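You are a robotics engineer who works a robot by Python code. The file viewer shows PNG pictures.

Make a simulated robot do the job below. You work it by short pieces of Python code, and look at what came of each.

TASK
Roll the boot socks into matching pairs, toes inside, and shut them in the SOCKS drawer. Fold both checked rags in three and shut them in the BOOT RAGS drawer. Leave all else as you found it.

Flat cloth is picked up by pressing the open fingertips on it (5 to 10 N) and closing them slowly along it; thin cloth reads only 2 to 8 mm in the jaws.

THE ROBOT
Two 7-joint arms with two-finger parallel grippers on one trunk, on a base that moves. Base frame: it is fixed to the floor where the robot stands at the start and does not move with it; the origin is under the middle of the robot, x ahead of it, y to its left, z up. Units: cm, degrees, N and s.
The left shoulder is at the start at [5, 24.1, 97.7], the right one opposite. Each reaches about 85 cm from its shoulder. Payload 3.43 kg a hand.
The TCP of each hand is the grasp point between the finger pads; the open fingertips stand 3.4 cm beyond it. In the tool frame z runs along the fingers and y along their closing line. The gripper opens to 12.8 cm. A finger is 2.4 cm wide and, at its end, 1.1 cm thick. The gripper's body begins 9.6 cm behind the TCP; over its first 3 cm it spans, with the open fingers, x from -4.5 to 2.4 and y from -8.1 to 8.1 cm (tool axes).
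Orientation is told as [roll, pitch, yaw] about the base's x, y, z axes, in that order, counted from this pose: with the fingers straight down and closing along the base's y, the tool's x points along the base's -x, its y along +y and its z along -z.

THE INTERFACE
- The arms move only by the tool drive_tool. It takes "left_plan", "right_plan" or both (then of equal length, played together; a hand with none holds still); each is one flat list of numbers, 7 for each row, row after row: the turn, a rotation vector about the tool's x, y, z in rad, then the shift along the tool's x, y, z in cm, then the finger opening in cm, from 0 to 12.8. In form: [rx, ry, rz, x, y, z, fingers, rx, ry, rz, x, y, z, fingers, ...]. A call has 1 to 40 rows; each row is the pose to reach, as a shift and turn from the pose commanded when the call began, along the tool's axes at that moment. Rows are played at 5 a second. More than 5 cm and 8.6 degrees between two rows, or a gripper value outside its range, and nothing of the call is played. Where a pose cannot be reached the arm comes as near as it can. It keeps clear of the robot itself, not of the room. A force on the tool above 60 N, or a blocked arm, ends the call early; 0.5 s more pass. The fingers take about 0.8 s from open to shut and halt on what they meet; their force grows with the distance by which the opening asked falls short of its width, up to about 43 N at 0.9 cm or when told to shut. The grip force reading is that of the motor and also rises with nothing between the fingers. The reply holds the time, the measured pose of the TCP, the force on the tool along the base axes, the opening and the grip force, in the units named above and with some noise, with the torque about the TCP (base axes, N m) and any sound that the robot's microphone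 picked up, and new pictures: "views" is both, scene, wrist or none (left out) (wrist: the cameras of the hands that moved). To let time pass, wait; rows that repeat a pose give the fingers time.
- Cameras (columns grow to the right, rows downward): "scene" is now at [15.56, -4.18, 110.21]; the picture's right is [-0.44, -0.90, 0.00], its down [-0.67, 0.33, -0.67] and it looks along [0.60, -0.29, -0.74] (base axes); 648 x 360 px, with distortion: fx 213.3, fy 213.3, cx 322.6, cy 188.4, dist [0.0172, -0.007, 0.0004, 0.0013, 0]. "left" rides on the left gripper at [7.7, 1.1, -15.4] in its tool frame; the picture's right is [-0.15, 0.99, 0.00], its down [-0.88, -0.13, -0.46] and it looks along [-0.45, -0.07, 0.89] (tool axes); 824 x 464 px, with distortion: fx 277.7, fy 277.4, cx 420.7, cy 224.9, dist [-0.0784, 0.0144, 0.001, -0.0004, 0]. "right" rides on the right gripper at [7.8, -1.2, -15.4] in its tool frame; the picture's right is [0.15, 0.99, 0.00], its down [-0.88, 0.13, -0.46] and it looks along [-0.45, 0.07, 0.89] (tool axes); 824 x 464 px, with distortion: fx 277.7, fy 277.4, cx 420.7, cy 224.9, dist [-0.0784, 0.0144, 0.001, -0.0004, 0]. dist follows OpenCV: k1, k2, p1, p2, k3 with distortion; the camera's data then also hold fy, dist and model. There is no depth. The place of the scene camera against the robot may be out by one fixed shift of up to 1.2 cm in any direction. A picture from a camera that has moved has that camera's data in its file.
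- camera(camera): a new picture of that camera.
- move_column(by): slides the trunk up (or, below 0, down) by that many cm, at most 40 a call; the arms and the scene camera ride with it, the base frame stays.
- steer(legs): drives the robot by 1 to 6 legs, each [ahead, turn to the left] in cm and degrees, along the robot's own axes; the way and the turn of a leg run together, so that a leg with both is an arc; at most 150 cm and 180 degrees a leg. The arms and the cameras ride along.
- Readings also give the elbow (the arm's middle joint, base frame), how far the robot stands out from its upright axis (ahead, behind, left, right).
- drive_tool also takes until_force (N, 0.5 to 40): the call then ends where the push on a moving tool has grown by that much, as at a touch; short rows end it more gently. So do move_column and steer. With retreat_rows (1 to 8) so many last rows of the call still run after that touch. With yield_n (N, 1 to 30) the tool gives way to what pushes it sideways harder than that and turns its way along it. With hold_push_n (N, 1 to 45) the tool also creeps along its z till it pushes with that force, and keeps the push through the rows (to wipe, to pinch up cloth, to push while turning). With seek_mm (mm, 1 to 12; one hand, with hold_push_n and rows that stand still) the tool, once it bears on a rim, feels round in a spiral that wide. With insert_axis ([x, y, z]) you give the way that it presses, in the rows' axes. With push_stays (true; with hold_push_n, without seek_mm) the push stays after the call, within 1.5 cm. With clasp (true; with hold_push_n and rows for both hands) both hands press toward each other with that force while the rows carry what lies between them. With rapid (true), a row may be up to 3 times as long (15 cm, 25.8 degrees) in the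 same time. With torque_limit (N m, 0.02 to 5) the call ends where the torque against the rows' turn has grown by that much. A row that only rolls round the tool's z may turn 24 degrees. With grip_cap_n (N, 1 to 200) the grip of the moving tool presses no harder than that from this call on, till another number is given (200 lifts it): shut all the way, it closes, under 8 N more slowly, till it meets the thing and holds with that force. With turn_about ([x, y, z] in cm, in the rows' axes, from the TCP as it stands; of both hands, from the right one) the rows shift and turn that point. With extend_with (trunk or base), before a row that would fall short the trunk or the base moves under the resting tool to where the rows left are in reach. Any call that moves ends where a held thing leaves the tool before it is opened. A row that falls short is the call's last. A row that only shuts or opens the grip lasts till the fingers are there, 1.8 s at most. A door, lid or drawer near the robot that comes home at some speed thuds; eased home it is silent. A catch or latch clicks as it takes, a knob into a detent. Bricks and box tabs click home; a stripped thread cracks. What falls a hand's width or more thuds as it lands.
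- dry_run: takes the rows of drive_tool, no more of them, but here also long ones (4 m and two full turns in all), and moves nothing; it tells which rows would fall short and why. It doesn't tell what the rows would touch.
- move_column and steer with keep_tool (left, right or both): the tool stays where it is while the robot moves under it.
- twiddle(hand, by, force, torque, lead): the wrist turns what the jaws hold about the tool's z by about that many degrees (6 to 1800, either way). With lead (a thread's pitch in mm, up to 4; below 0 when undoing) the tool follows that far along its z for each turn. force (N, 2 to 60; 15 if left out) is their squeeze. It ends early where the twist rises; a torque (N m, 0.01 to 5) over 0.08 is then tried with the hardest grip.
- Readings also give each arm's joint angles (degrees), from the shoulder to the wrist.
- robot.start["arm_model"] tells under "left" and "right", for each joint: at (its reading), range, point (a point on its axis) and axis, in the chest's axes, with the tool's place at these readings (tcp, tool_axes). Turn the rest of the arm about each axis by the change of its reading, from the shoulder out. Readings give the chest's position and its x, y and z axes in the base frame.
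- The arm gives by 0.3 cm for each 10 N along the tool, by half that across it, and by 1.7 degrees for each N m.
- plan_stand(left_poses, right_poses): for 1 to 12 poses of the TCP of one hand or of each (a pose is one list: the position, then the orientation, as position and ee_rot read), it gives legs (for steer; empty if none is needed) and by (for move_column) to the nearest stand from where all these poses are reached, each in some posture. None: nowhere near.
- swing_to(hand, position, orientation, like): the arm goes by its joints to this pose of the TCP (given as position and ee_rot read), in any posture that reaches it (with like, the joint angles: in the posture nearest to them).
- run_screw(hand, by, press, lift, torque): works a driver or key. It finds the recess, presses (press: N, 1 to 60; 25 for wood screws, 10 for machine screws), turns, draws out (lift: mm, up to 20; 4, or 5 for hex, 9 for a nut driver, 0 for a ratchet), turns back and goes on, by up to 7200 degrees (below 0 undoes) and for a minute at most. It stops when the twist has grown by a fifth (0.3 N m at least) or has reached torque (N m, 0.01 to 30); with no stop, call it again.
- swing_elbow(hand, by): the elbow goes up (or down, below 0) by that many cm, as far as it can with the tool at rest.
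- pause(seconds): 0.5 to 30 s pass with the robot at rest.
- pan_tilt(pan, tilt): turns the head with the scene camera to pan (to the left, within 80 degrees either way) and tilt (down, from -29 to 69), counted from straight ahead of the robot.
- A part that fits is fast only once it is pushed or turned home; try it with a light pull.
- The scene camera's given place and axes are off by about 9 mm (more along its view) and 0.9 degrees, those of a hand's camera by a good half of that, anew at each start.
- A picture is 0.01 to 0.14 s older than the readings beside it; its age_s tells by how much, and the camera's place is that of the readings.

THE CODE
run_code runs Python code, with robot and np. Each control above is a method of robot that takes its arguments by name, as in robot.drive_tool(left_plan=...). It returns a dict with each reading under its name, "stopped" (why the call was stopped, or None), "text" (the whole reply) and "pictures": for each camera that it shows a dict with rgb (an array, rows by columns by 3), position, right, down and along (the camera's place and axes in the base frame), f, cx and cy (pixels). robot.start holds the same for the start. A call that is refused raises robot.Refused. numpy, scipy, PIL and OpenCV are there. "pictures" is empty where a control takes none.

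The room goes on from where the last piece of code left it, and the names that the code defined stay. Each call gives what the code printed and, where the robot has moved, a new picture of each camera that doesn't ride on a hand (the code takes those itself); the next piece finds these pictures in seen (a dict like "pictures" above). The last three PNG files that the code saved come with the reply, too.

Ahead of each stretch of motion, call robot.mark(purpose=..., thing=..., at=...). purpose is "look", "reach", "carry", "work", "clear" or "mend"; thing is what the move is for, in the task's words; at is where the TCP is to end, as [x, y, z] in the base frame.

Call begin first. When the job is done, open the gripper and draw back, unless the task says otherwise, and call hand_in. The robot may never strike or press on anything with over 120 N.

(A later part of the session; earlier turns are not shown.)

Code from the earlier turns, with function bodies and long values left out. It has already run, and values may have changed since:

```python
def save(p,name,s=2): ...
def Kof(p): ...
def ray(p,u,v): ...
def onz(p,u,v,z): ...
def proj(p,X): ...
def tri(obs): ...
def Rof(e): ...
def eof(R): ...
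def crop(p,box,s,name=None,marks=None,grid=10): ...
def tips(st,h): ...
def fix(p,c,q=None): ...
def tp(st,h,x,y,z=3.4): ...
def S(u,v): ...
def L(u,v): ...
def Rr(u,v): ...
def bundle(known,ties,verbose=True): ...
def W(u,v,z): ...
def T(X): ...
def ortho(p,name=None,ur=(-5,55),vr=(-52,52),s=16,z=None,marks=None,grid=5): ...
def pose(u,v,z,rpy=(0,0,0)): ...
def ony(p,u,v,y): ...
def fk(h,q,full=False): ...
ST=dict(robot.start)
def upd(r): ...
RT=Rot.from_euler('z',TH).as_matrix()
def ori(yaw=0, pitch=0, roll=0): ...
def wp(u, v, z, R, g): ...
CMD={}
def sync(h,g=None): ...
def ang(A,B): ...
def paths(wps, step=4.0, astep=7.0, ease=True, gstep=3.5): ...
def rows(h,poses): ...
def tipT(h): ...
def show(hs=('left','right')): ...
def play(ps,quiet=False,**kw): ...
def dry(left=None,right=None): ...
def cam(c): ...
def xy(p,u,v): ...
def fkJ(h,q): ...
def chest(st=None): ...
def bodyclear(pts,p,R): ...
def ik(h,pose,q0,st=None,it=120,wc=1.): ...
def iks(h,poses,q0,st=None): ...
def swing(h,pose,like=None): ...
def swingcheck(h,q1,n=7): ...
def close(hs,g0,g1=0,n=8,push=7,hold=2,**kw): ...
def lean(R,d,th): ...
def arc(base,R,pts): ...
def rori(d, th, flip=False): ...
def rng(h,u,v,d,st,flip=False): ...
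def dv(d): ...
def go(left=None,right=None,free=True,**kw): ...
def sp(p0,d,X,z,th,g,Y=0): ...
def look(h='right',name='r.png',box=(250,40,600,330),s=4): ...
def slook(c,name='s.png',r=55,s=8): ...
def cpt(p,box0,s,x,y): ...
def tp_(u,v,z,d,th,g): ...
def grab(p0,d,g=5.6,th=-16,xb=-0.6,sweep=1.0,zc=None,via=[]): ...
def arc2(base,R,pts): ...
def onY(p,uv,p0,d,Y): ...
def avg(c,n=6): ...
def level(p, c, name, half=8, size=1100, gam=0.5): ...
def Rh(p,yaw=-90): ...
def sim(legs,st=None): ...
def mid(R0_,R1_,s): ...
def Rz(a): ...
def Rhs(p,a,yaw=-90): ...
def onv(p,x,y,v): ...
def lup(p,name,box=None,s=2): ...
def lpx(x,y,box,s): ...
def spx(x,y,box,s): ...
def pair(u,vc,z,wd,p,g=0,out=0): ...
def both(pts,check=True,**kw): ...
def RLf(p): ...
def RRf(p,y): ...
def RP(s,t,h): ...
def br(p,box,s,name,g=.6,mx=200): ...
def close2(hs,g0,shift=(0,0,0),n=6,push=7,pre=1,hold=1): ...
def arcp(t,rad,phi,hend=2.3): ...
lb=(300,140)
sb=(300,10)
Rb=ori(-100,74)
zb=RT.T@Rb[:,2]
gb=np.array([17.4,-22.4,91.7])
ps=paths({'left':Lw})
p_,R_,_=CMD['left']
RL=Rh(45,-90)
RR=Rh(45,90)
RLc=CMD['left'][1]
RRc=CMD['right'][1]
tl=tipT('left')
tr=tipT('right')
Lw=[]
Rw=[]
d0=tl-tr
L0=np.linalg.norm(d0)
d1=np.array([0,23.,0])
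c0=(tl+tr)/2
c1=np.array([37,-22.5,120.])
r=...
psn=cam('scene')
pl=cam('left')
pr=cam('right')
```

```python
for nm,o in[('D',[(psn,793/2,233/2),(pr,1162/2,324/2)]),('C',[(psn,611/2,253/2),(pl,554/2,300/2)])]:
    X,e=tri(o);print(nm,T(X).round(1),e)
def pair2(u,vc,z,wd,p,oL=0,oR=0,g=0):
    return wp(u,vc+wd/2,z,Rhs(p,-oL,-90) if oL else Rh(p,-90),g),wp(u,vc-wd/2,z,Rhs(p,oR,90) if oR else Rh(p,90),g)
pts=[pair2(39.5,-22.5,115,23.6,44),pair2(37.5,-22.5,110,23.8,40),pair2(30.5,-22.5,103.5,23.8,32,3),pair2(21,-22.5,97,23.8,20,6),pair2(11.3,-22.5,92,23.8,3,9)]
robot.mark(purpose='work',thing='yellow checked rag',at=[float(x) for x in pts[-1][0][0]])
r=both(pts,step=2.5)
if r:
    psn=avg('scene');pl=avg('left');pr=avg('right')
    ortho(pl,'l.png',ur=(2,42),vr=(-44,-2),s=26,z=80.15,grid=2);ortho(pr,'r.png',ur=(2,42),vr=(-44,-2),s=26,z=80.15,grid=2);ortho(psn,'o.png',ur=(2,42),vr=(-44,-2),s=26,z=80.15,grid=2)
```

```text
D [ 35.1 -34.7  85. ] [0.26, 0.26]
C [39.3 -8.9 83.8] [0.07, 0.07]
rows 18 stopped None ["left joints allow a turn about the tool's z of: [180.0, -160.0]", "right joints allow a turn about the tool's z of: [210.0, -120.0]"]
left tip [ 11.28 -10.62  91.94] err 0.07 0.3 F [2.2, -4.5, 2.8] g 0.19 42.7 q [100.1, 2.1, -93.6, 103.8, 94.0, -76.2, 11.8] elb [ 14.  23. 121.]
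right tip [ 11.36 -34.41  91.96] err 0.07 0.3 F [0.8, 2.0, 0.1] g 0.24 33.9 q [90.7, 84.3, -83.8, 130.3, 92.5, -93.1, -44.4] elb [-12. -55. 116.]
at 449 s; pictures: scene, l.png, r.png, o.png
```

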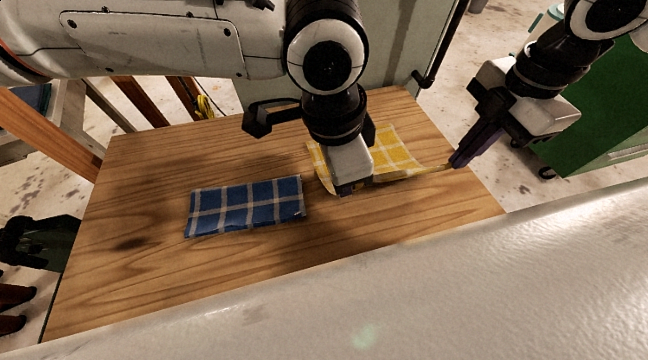

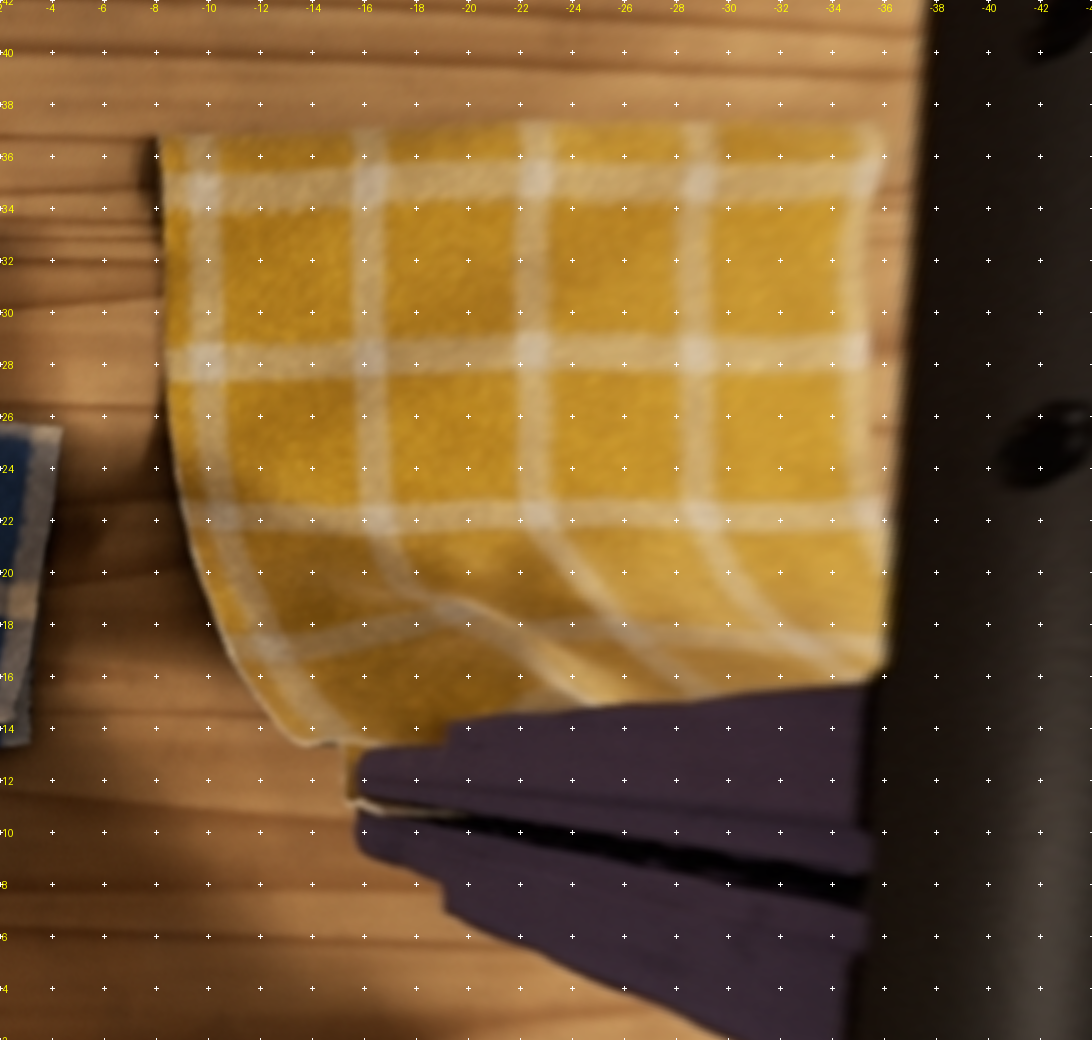

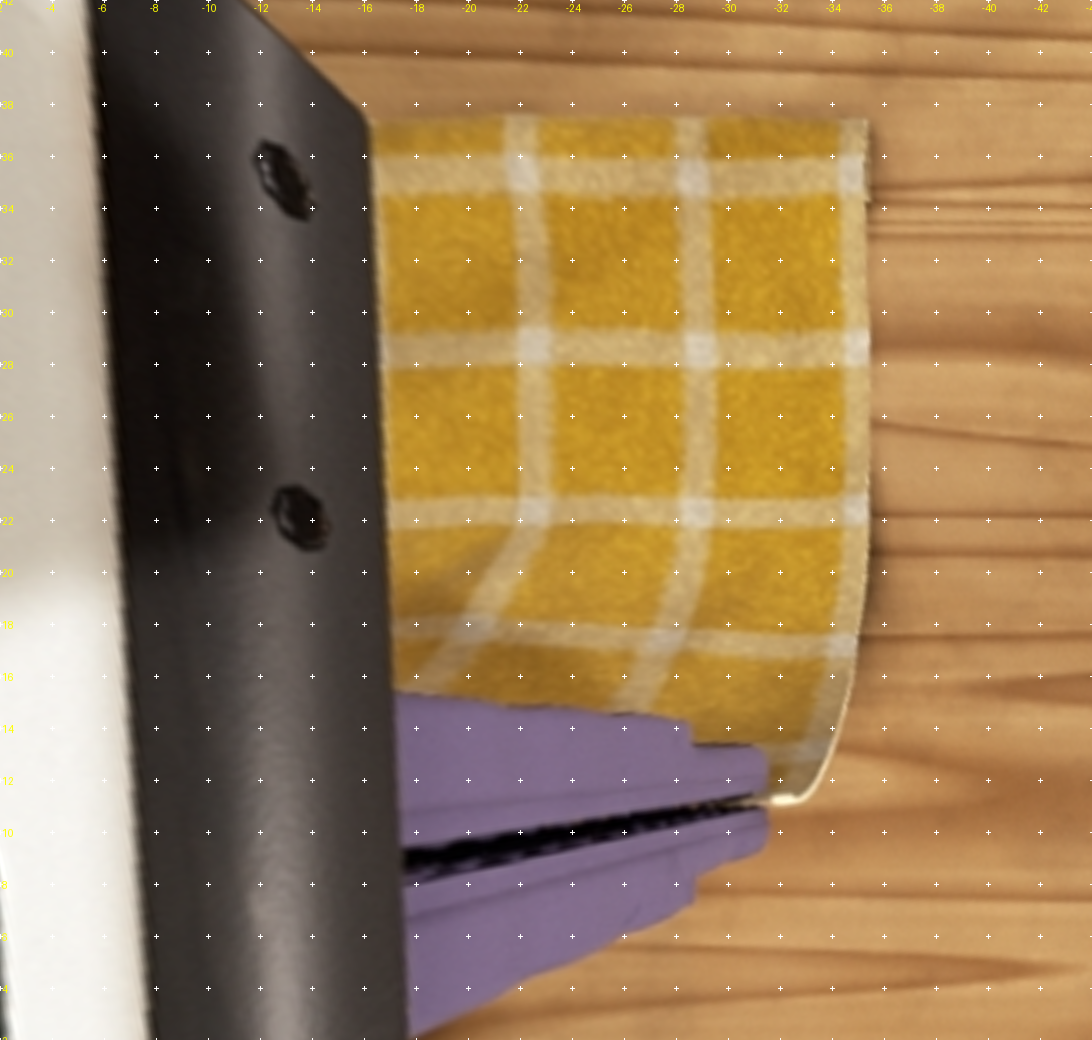

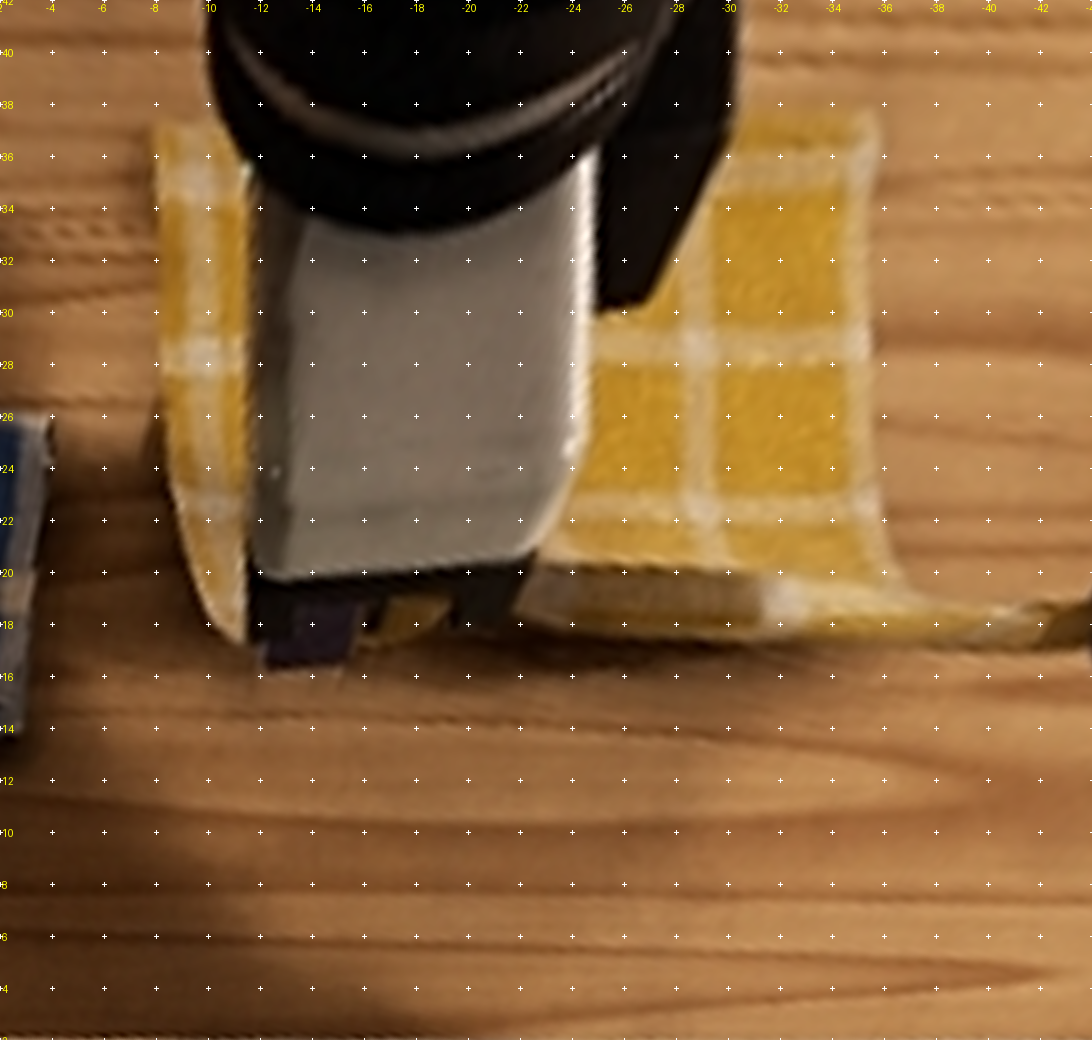

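```python
pts=[pair2(17,-22.5,99,23.8,14,7),pair2(27,-22.5,109,23.8,30,3),pair2(35,-22.5,116,23.8,40),pair2(38,-22.5,119.5,23.8,44)]
robot.mark(purpose='mend',thing='yellow checked rag',at=[float(x) for x in pts[-1][0][0]])
r=both(pts,step=3)
if r:
    upd(robot.pause(seconds=1))
    psn=cam('scene');pl=cam('left');pr=cam('right')
    crop(psn,(280,30,440,150),7,'s.png',grid=None);br(pl,(250,130,390,310),6,'l.png',g=.8,mx=230);br(pr,(480,130,620,310),6,'r.png',g=1,mx=255)
```

```text
rows 14 stopped None ["left joints allow a turn about the tool's z of: [150.0, -190.0]", "right joints allow a turn about the tool's z of: [230.0, -110.0]"]
left tip [ 38.06 -10.53 119.45] err 0.11 0.2 F [0.0, -3.5, 1.2] g 0.19 43.3 q [123.6, -10.4, -91.7, 57.7, 81.1, -84.7, -21.1] elb [  8.  17. 132.]
right tip [ 38.02 -34.4  119.55] err 0.04 0.4 F [-0.1, -1.5, -1.5] g 0.27 34.5 q [111.2, 59.1, -74.6, 94.4, 78.3, -86.1, -56.1] elb [ -1. -50. 122.]
at 454 s; pictures: scene, s.png, l.png, r.png
```

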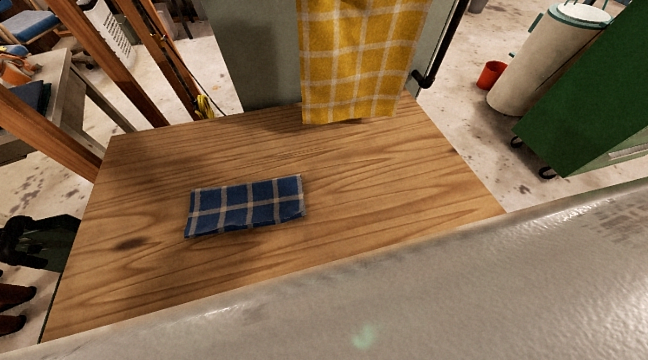

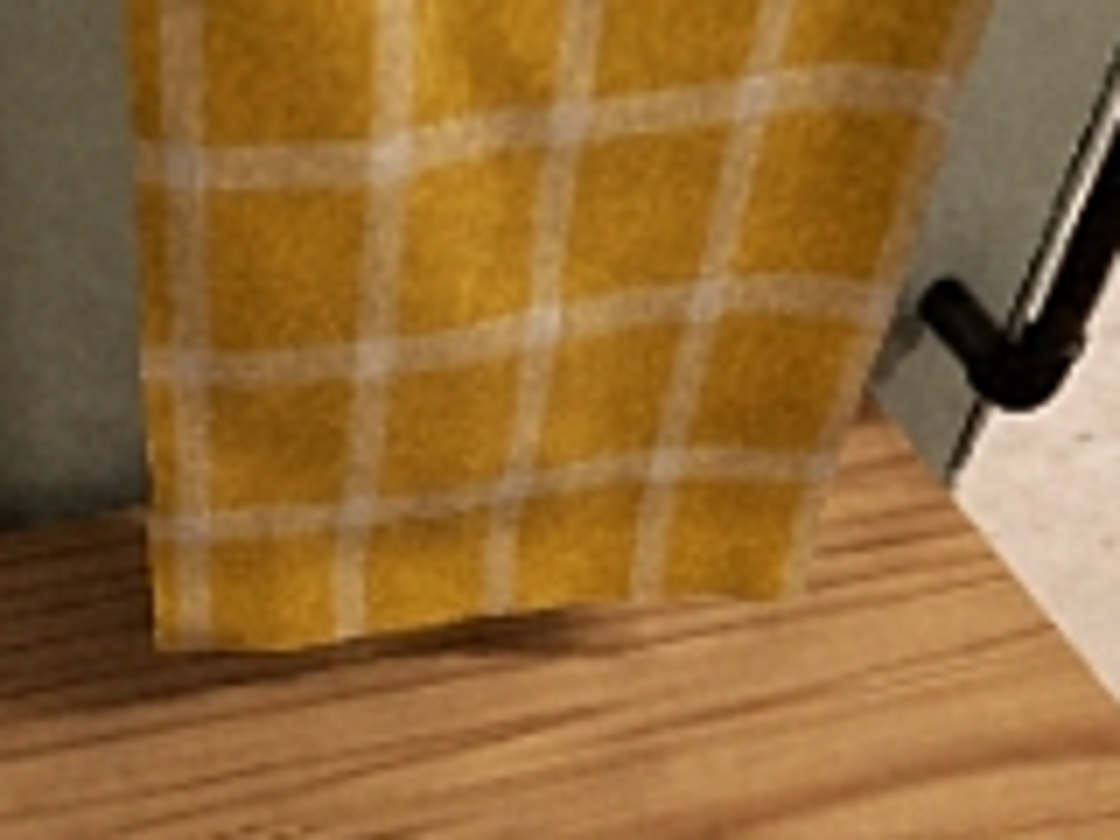

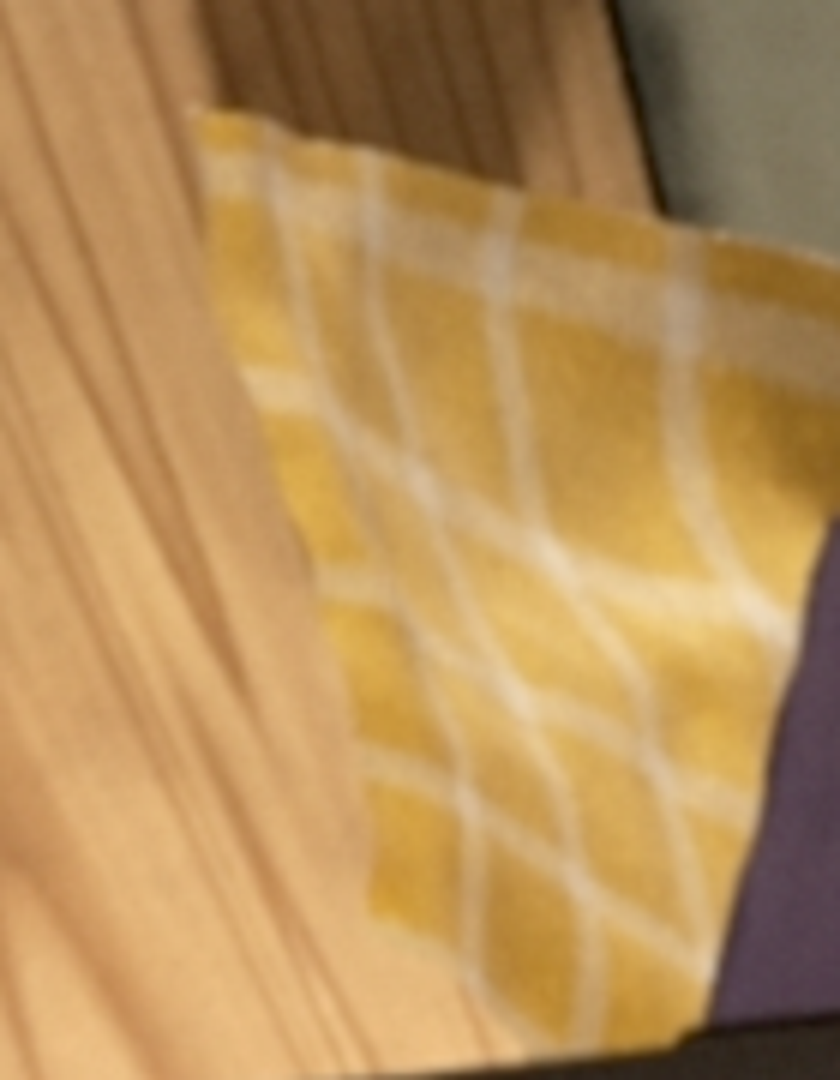

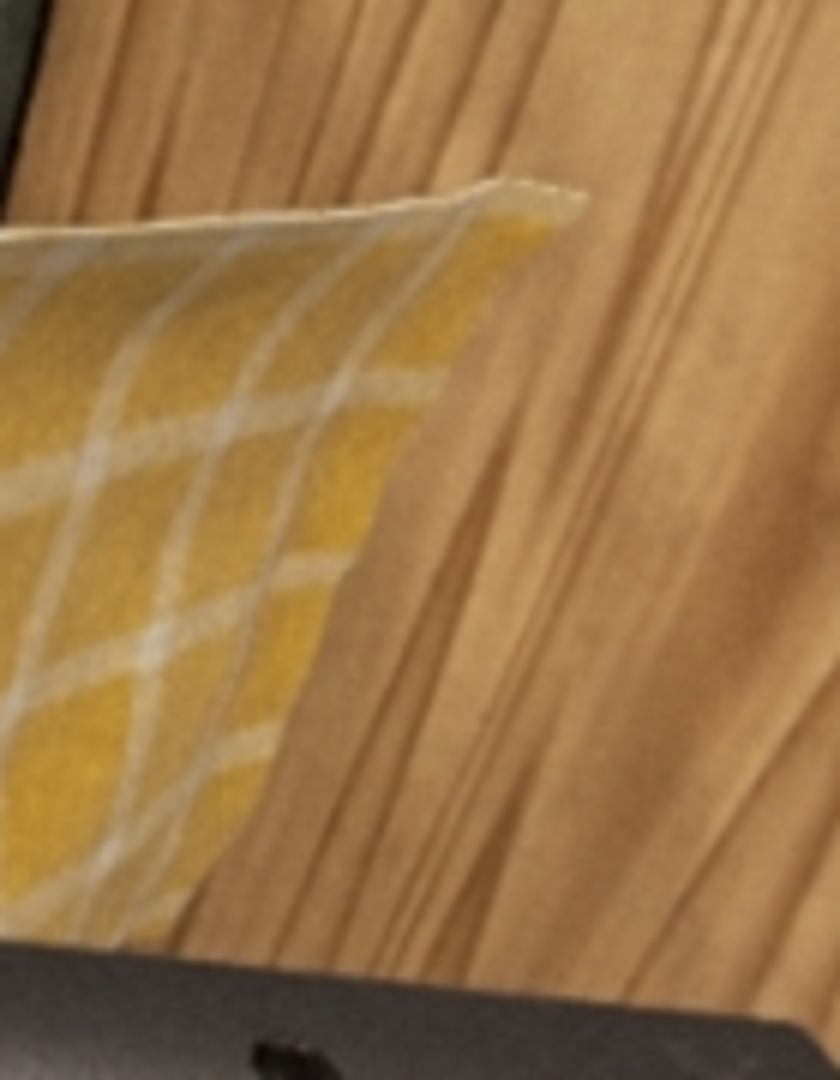

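```python
sync('left',0);sync('right',0)
for nm,o in[('D',[(psn,*spx(803,598,(280,30),7)),(pr,*spx(588,195,(480,130),6))]),('C',[(psn,*spx(155,650,(280,30),7)),(pl,*spx(190,105,(250,130),6))])]:
    X,e=tri(o);print(nm,T(X).round(1),e)
for u0,p0,oL,oR in[(13,20,15,15),(14,25,20,10),(16,25,15,10)]:
    pts=[pair2(26,-22.5,119,23.8,34,oL/2,oR/2),pair2(u0,-22.5,118,23.8,p0,oL,oR),pair2(u0+4,-22.5,112,23.8,p0-5,oL,oR),pair2(u0+12,-22.5,103,23.8,10,oL,oR/2),pair2(u0+23,-22.5,92,23.8,8,oL,0)]
    ps=paths({'left':[a for a,b in pts],'right':[b for a,b in pts]});r=robot.dry_run(left_plan=rows('left',ps['left']),right_plan=rows('right',ps['right']));print(u0,len(ps['left']),r['text'][:400])
```

```text
D [ 36.2 -34.9  84.4] [0.03, 0.03]
C [40.1 -8.1 84.6] [0.09, 0.09]
13 18 left hand would fall short: row 7 (row 7: the arm would meet the robot's body; short by 2.3 cm and 4.0 degrees; another posture of the arm reaches the last pose; with extend_with the robot looks for a place from which the rows are in reach)
14 17 left hand would fall short: row 6, 7 (row 6: the arm would meet the robot's body; short by 1.6 cm and 2.0 degrees; another posture of the arm reaches the last pose; with extend_with the robot looks for a place from which the rows are in reach)
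16 17 every row is in reach
at 456 s; pictures: scene
```

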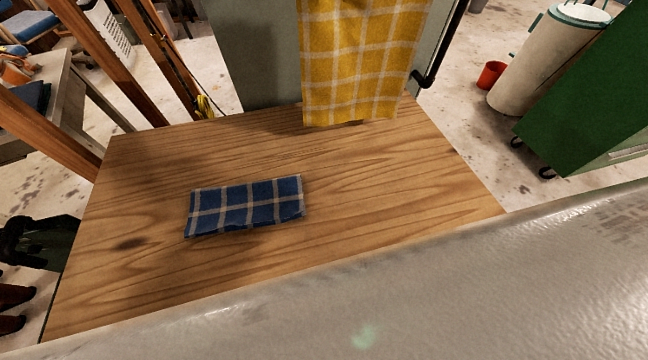

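```python
r=upd(robot.steer(legs=[[-9,0]]));print(r['stopped'],T(ST['chest position']).round(1));sync('left',0);sync('right',0)
u0=T(ST['chest position'])[0]+38.3
pts=[pair2(u0+10,-22.5,119,23.8,34,7,5),pair2(u0,-22.5,118,23.8,25,15,10)]
r=both(pts,step=2.6)
if r:
    upd(robot.pause(seconds=1))
    pts=[pair2(u0+1.6,-22.5,115,23.8,23,15,10),pair2(u0+5.5,-22.5,111,23.8,19,15,9),pair2(u0+13,-22.5,103,23.8,12,15,5),pair2(u0+23,-22.5,92.5,23.8,10,15,0)]
    robot.mark(purpose='work',thing='yellow checked rag',at=[float(x) for x in pts[-1][0][0]])
    r=both(pts,step=2.5)
    psn=avg('scene');pl=avg('left');pr=avg('right')
    ortho(pl,'l.png',ur=(-2,38),vr=(-44,-2),s=26,z=80.15,grid=2);ortho(pr,'r.png',ur=(-2,38),vr=(-44,-2),s=26,z=80.15,grid=2);ortho(psn,'o.png',ur=(-2,38),vr=(-44,-2),s=26,z=80.15,grid=2)
```

```text
None [-31.2   0.3 115.7]
rows 10 stopped None ["left joints allow a turn about the tool's z of: [170.0, -170.0]", "right joints allow a turn about the tool's z of: [220.0, -120.0]"]
left tip [  7.04 -10.67 117.97] err 0.14 0.4 F [-0.1, -7.0, 1.4] g 0.19 43.5 q [124.8, 5.1, -74.3, 95.3, 100.5, -90.4, 3.0] elb [ -1.  25. 134.]
right tip [  7.01 -34.3  117.98] err 0.17 0.3 F [1.7, 3.0, -0.4] g 0.24 34.3 q [118.7, 77.7, -65.7, 112.0, 110.4, -108.8, -49.7] elb [-19. -54. 120.]
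rows 16 stopped None ["left joints allow a turn about the tool's z of: [120.0, -210.0]", "right joints allow a turn about the tool's z of: [240.0, -100.0]"]
left tip [ 30.11 -10.73  92.46] err 0.13 0.3 F [0.8, -6.0, 2.8] g 0.19 42.6 q [92.4, -9.1, -88.3, 39.2, 93.3, -74.7, -43.3] elb [  4.  17. 117.]
right tip [ 30.16 -34.31  92.42] err 0.11 0.5 F [0.7, 2.3, 0.3] g 0.24 33.3 q [93.1, 44.8, -88.3, 67.8, 87.1, -85.1, -67.3] elb [ -3. -44. 117.]
at 465 s; pictures: scene, l.png, r.png, o.png
```

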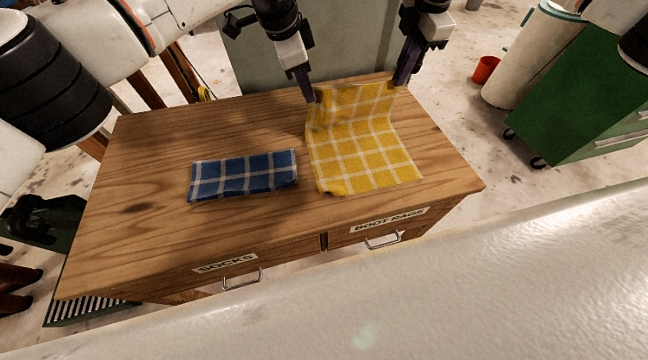

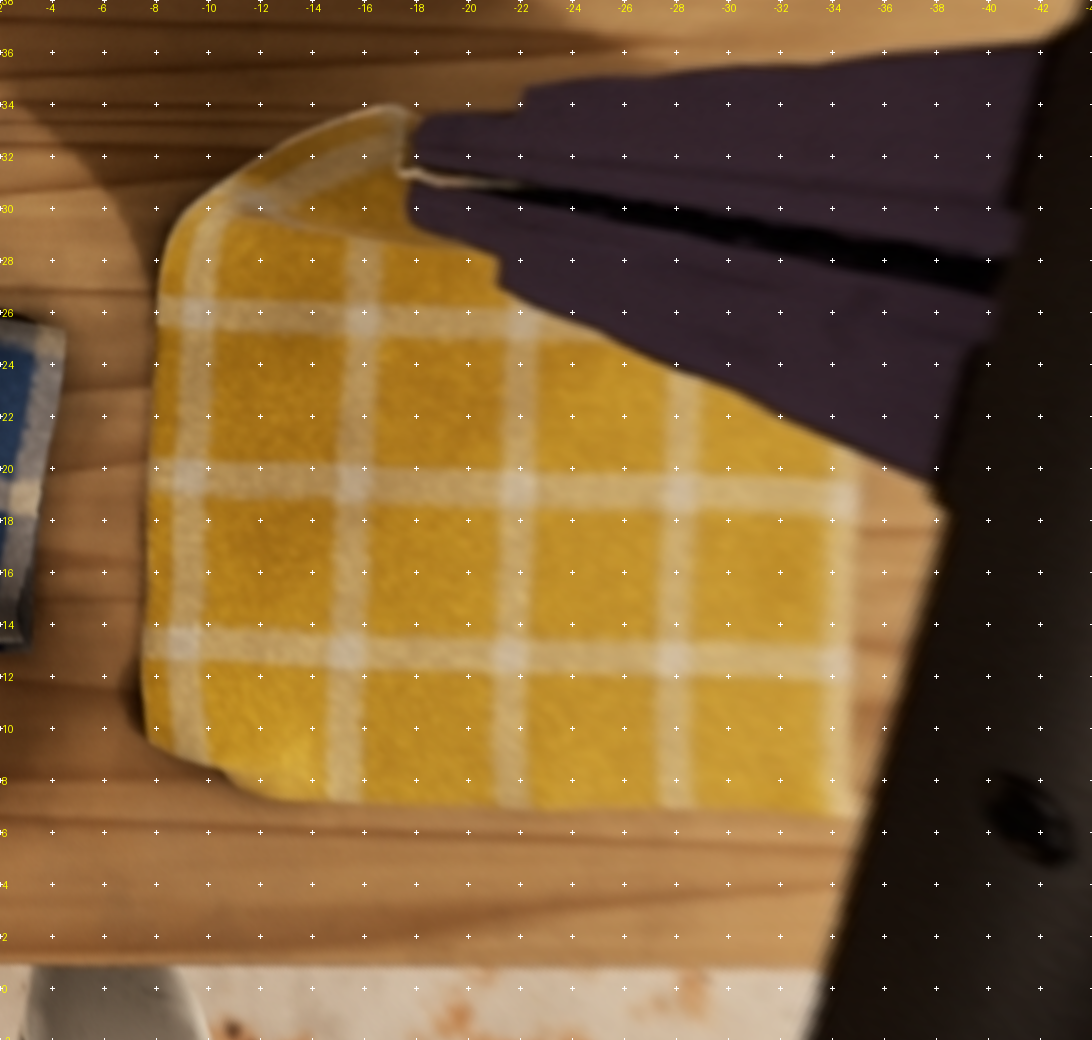

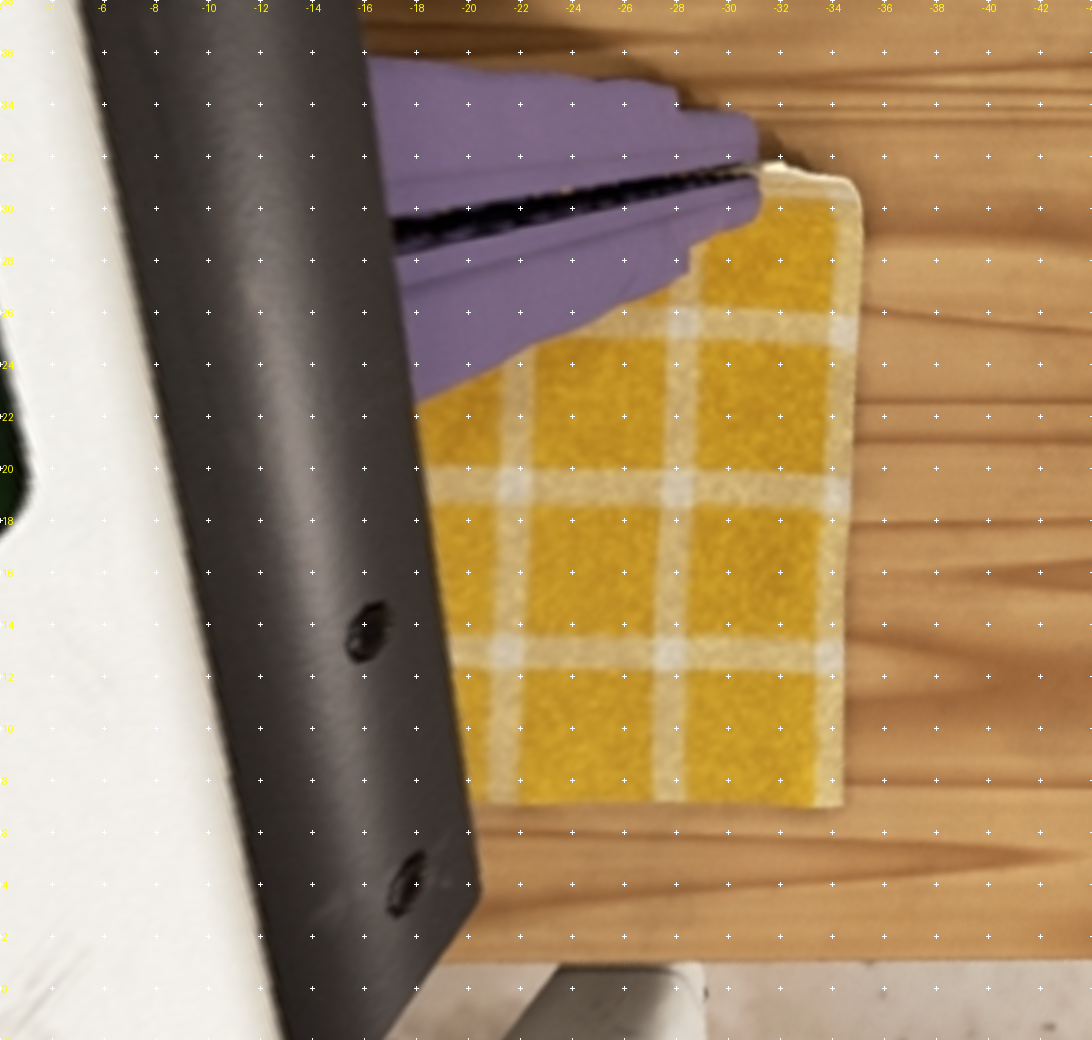

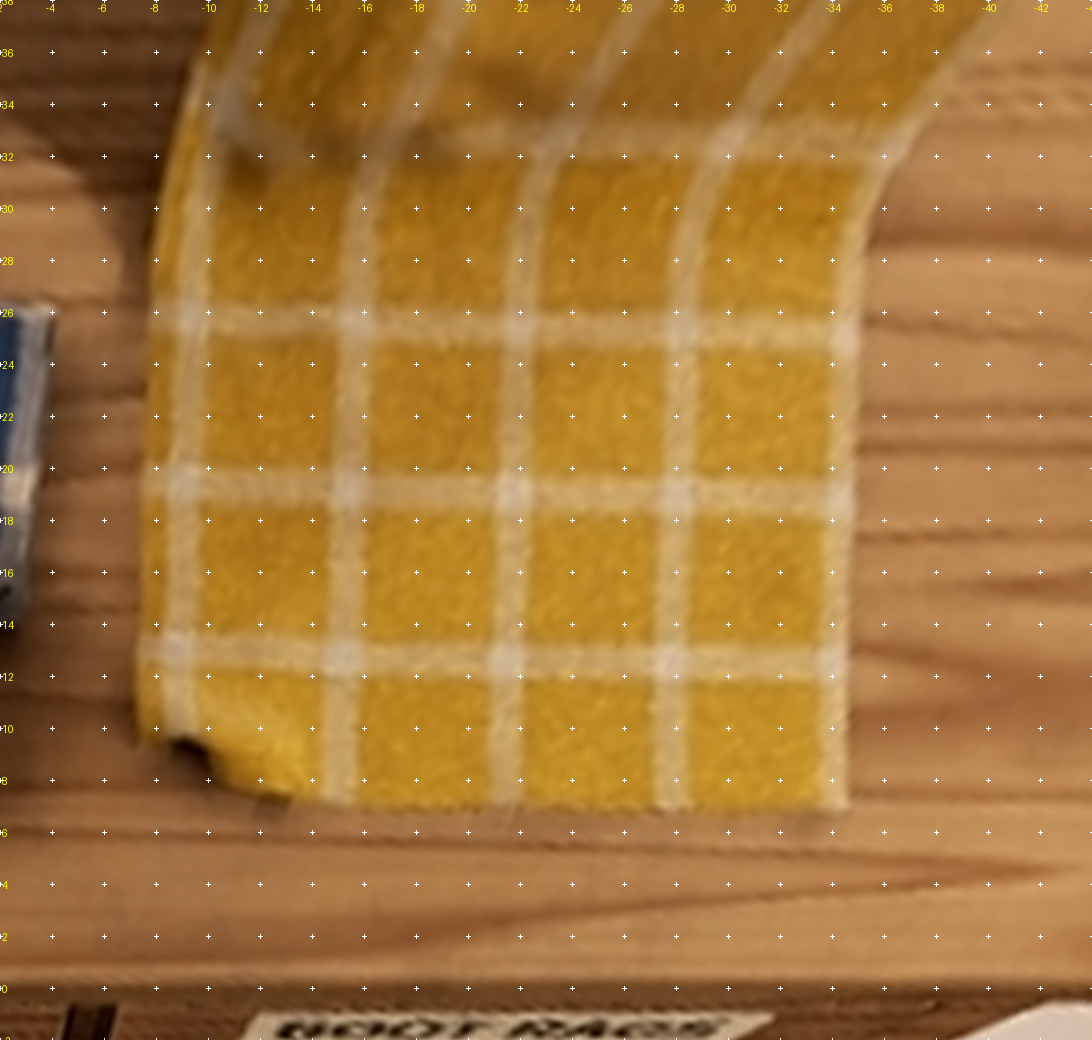

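```python
pts=[pair2(28.3,-22.0,88.5,23.7,18,12),pair2(25.6,-21.7,85.0,23.7,28,8),pair2(23.2,-21.5,82.1,23.6,38,4)]
robot.mark(purpose='work',thing='yellow checked rag',at=[float(x) for x in pts[-1][0][0]])
r=both(pts,step=1.8,astep=6)
if r:
    psn=avg('scene');pl=avg('left');pr=avg('right')
    ortho(pl,'l.png',ur=(2,38),vr=(-30,0),s=30,z=80.4,grid=2);ortho(pr,'r.png',ur=(2,38),vr=(-44,-14),s=30,z=80.4,grid=2);crop(psn,(270,80,470,220),6,'s.png',grid=None)
```

```text
rows 10 stopped None ["left joints allow a turn about the tool's z of: [130.0, -210.0]", "right joints allow a turn about the tool's z of: [210.0, -160.0]"]
left tip [23.35 -9.69 82.07] err 0.16 0.2 F [0.0, -2.8, 3.4] g 0.19 43.3 q [90.1, -5.0, -113.1, 85.0, 50.9, -68.0, 14.8] elb [  5.  20. 115.]
right tip [ 23.34 -33.33  82.03] err 0.16 0.3 F [-0.1, -1.4, -0.3] g 0.24 33.4 q [72.8, 70.9, -93.8, 114.3, 42.1, -50.9, -28.3] elb [-15. -53. 112.]
at 468 s; pictures: scene, l.png, r.png, s.png
```

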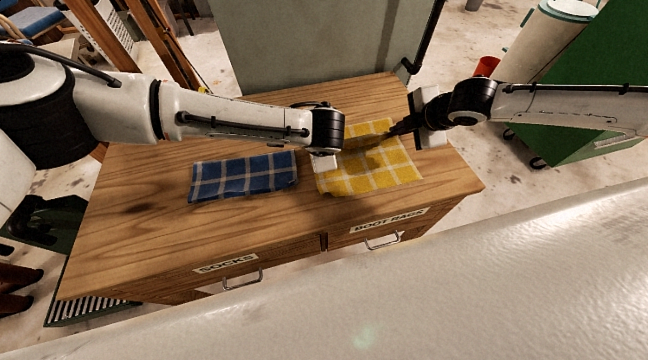

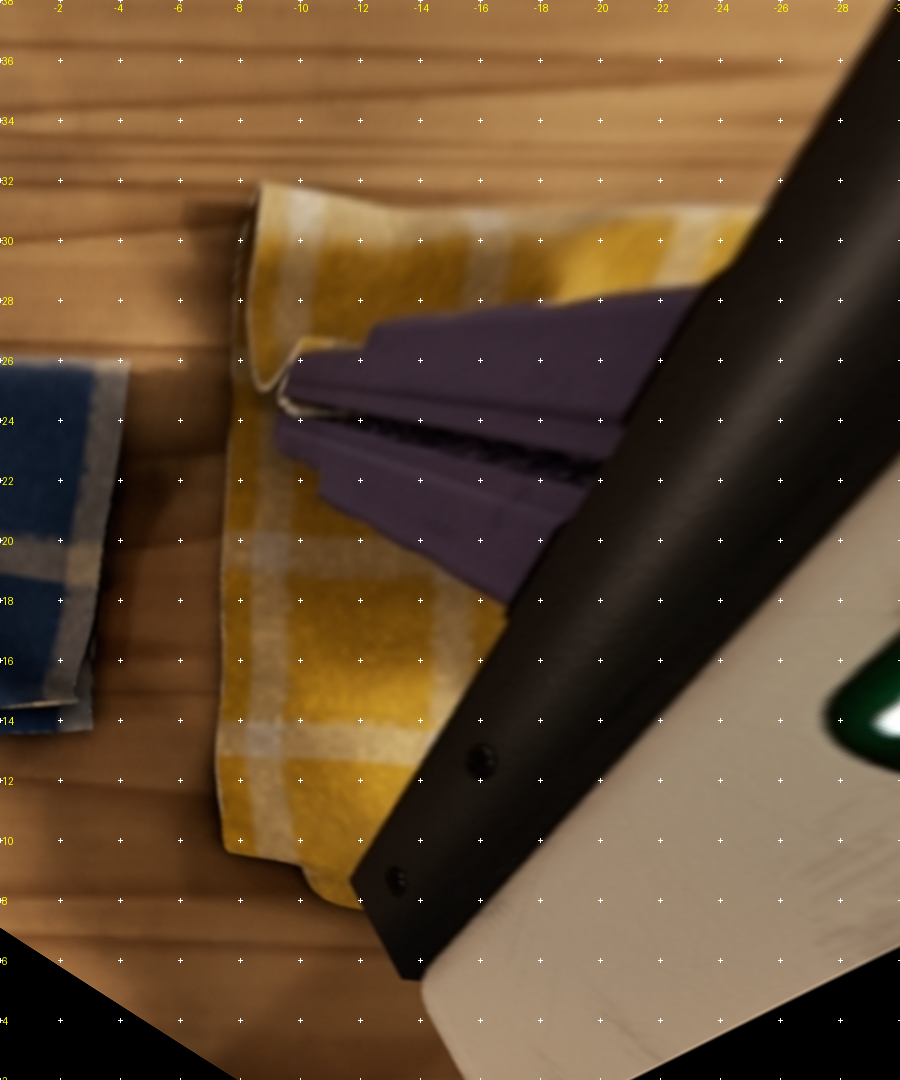

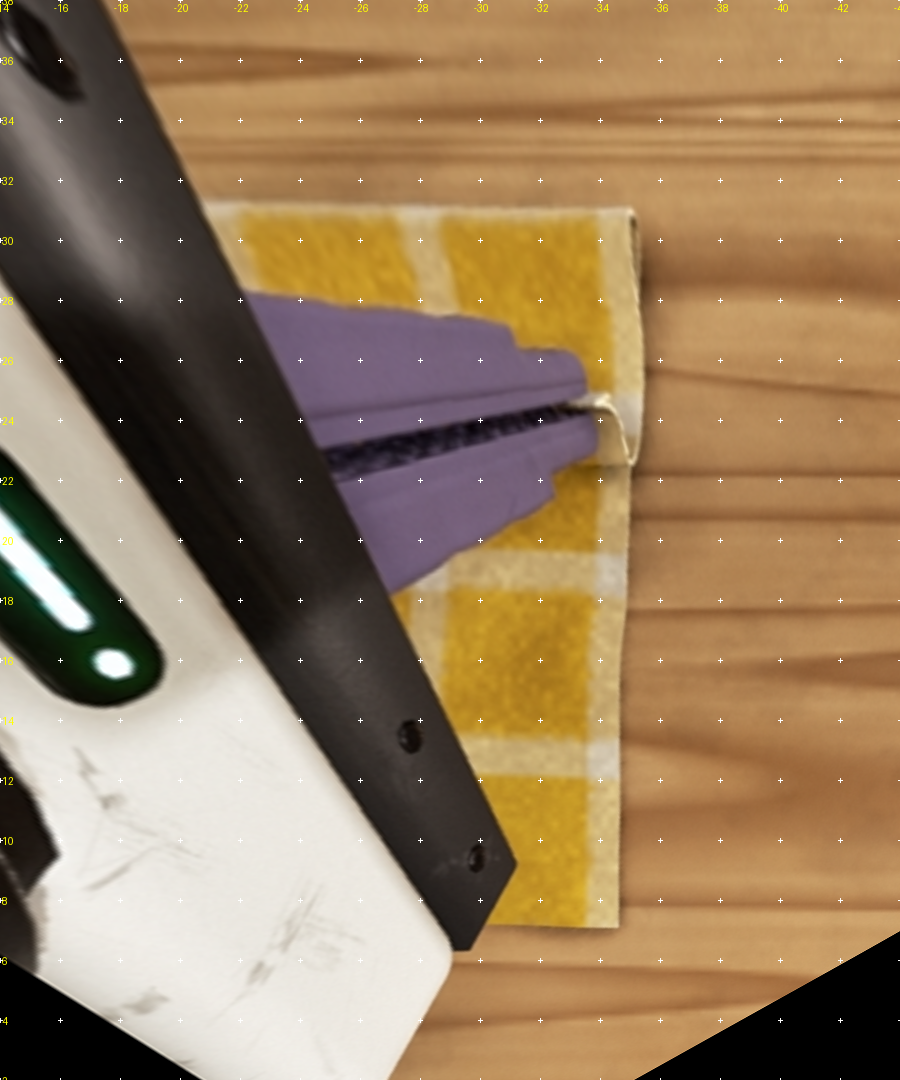

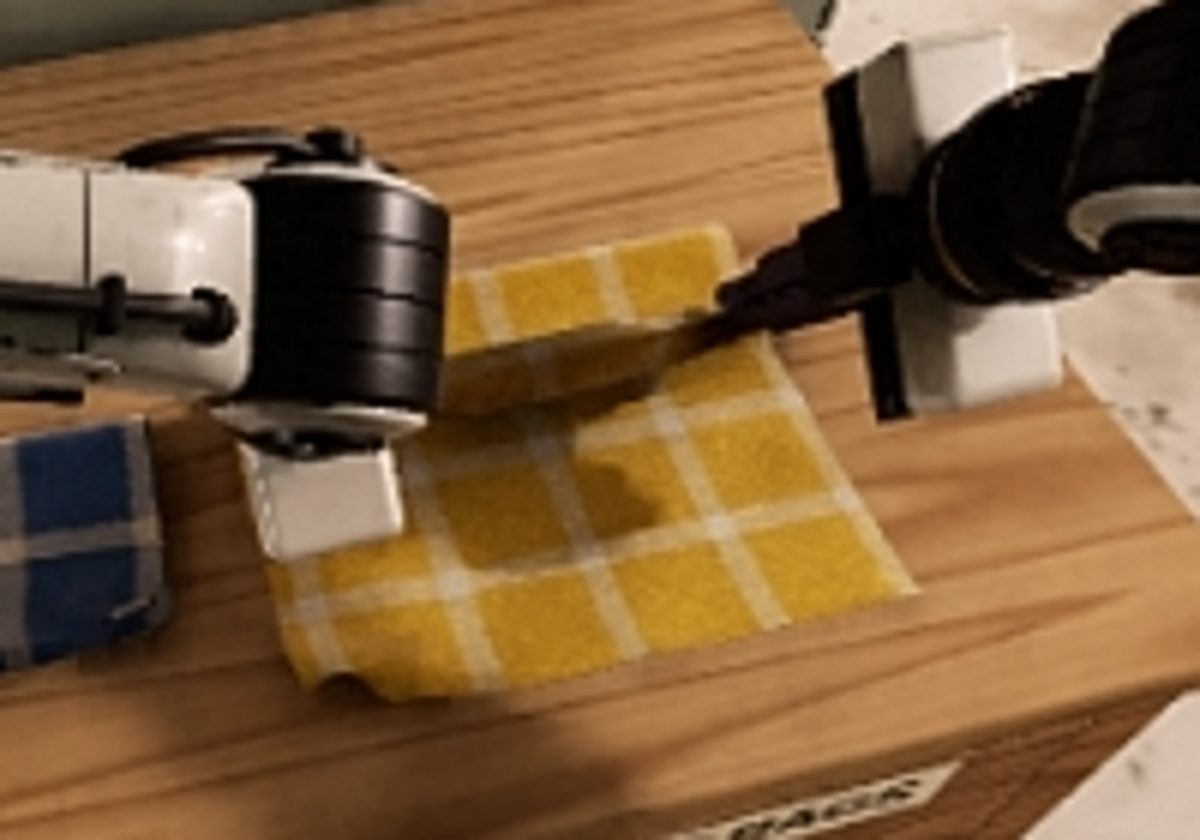

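```python
pts=[pair2(25,-21.6,87,23.7,26,8),pair2(29.5,-21.9,90.6,23.7,15,13),pair2(33,-22,90.3,23.7,12,16),pair2(32.6,-22,89.3,23.7,12,16),pair2(29.6,-21.9,88.6,23.7,17,13),pair2(26.2,-21.7,86.4,23.7,27,8),pair2(23.7,-21.5,83.6,23.6,35,5),pair2(22.8,-21.5,82.0,23.6,38,4)]
r=both(pts,step=2.0,astep=6)
if r:
    psn=avg('scene');pl=avg('left');pr=avg('right')
    ortho(pl,'l.png',ur=(2,38),vr=(-30,0),s=30,z=80.4,grid=2);ortho(pr,'r.png',ur=(2,38),vr=(-44,-14),s=30,z=80.4,grid=2);crop(psn,(270,80,470,220),6,'s.png',grid=None)
```

```text
rows 18 stopped None ["left joints allow a turn about the tool's z of: [120.0, -210.0]", "right joints allow a turn about the tool's z of: [210.0, -160.0]"]
left tip [22.9  -9.73 81.91] err 0.14 0.2 F [1.8, -1.1, 1.7] g 0.19 43.3 q [91.3, -5.6, -114.4, 85.7, 51.9, -67.5, 16.1] elb [  5.  20. 116.]
right tip [ 22.89 -33.36  81.97] err 0.12 0.1 F [-0.1, -0.7, 0.4] g 0.24 33.3 q [71.3, 71.7, -92.5, 115.4, 41.3, -51.1, -27.9] elb [-15. -53. 112.]
at 472 s; pictures: scene, l.png, r.png, s.png
```

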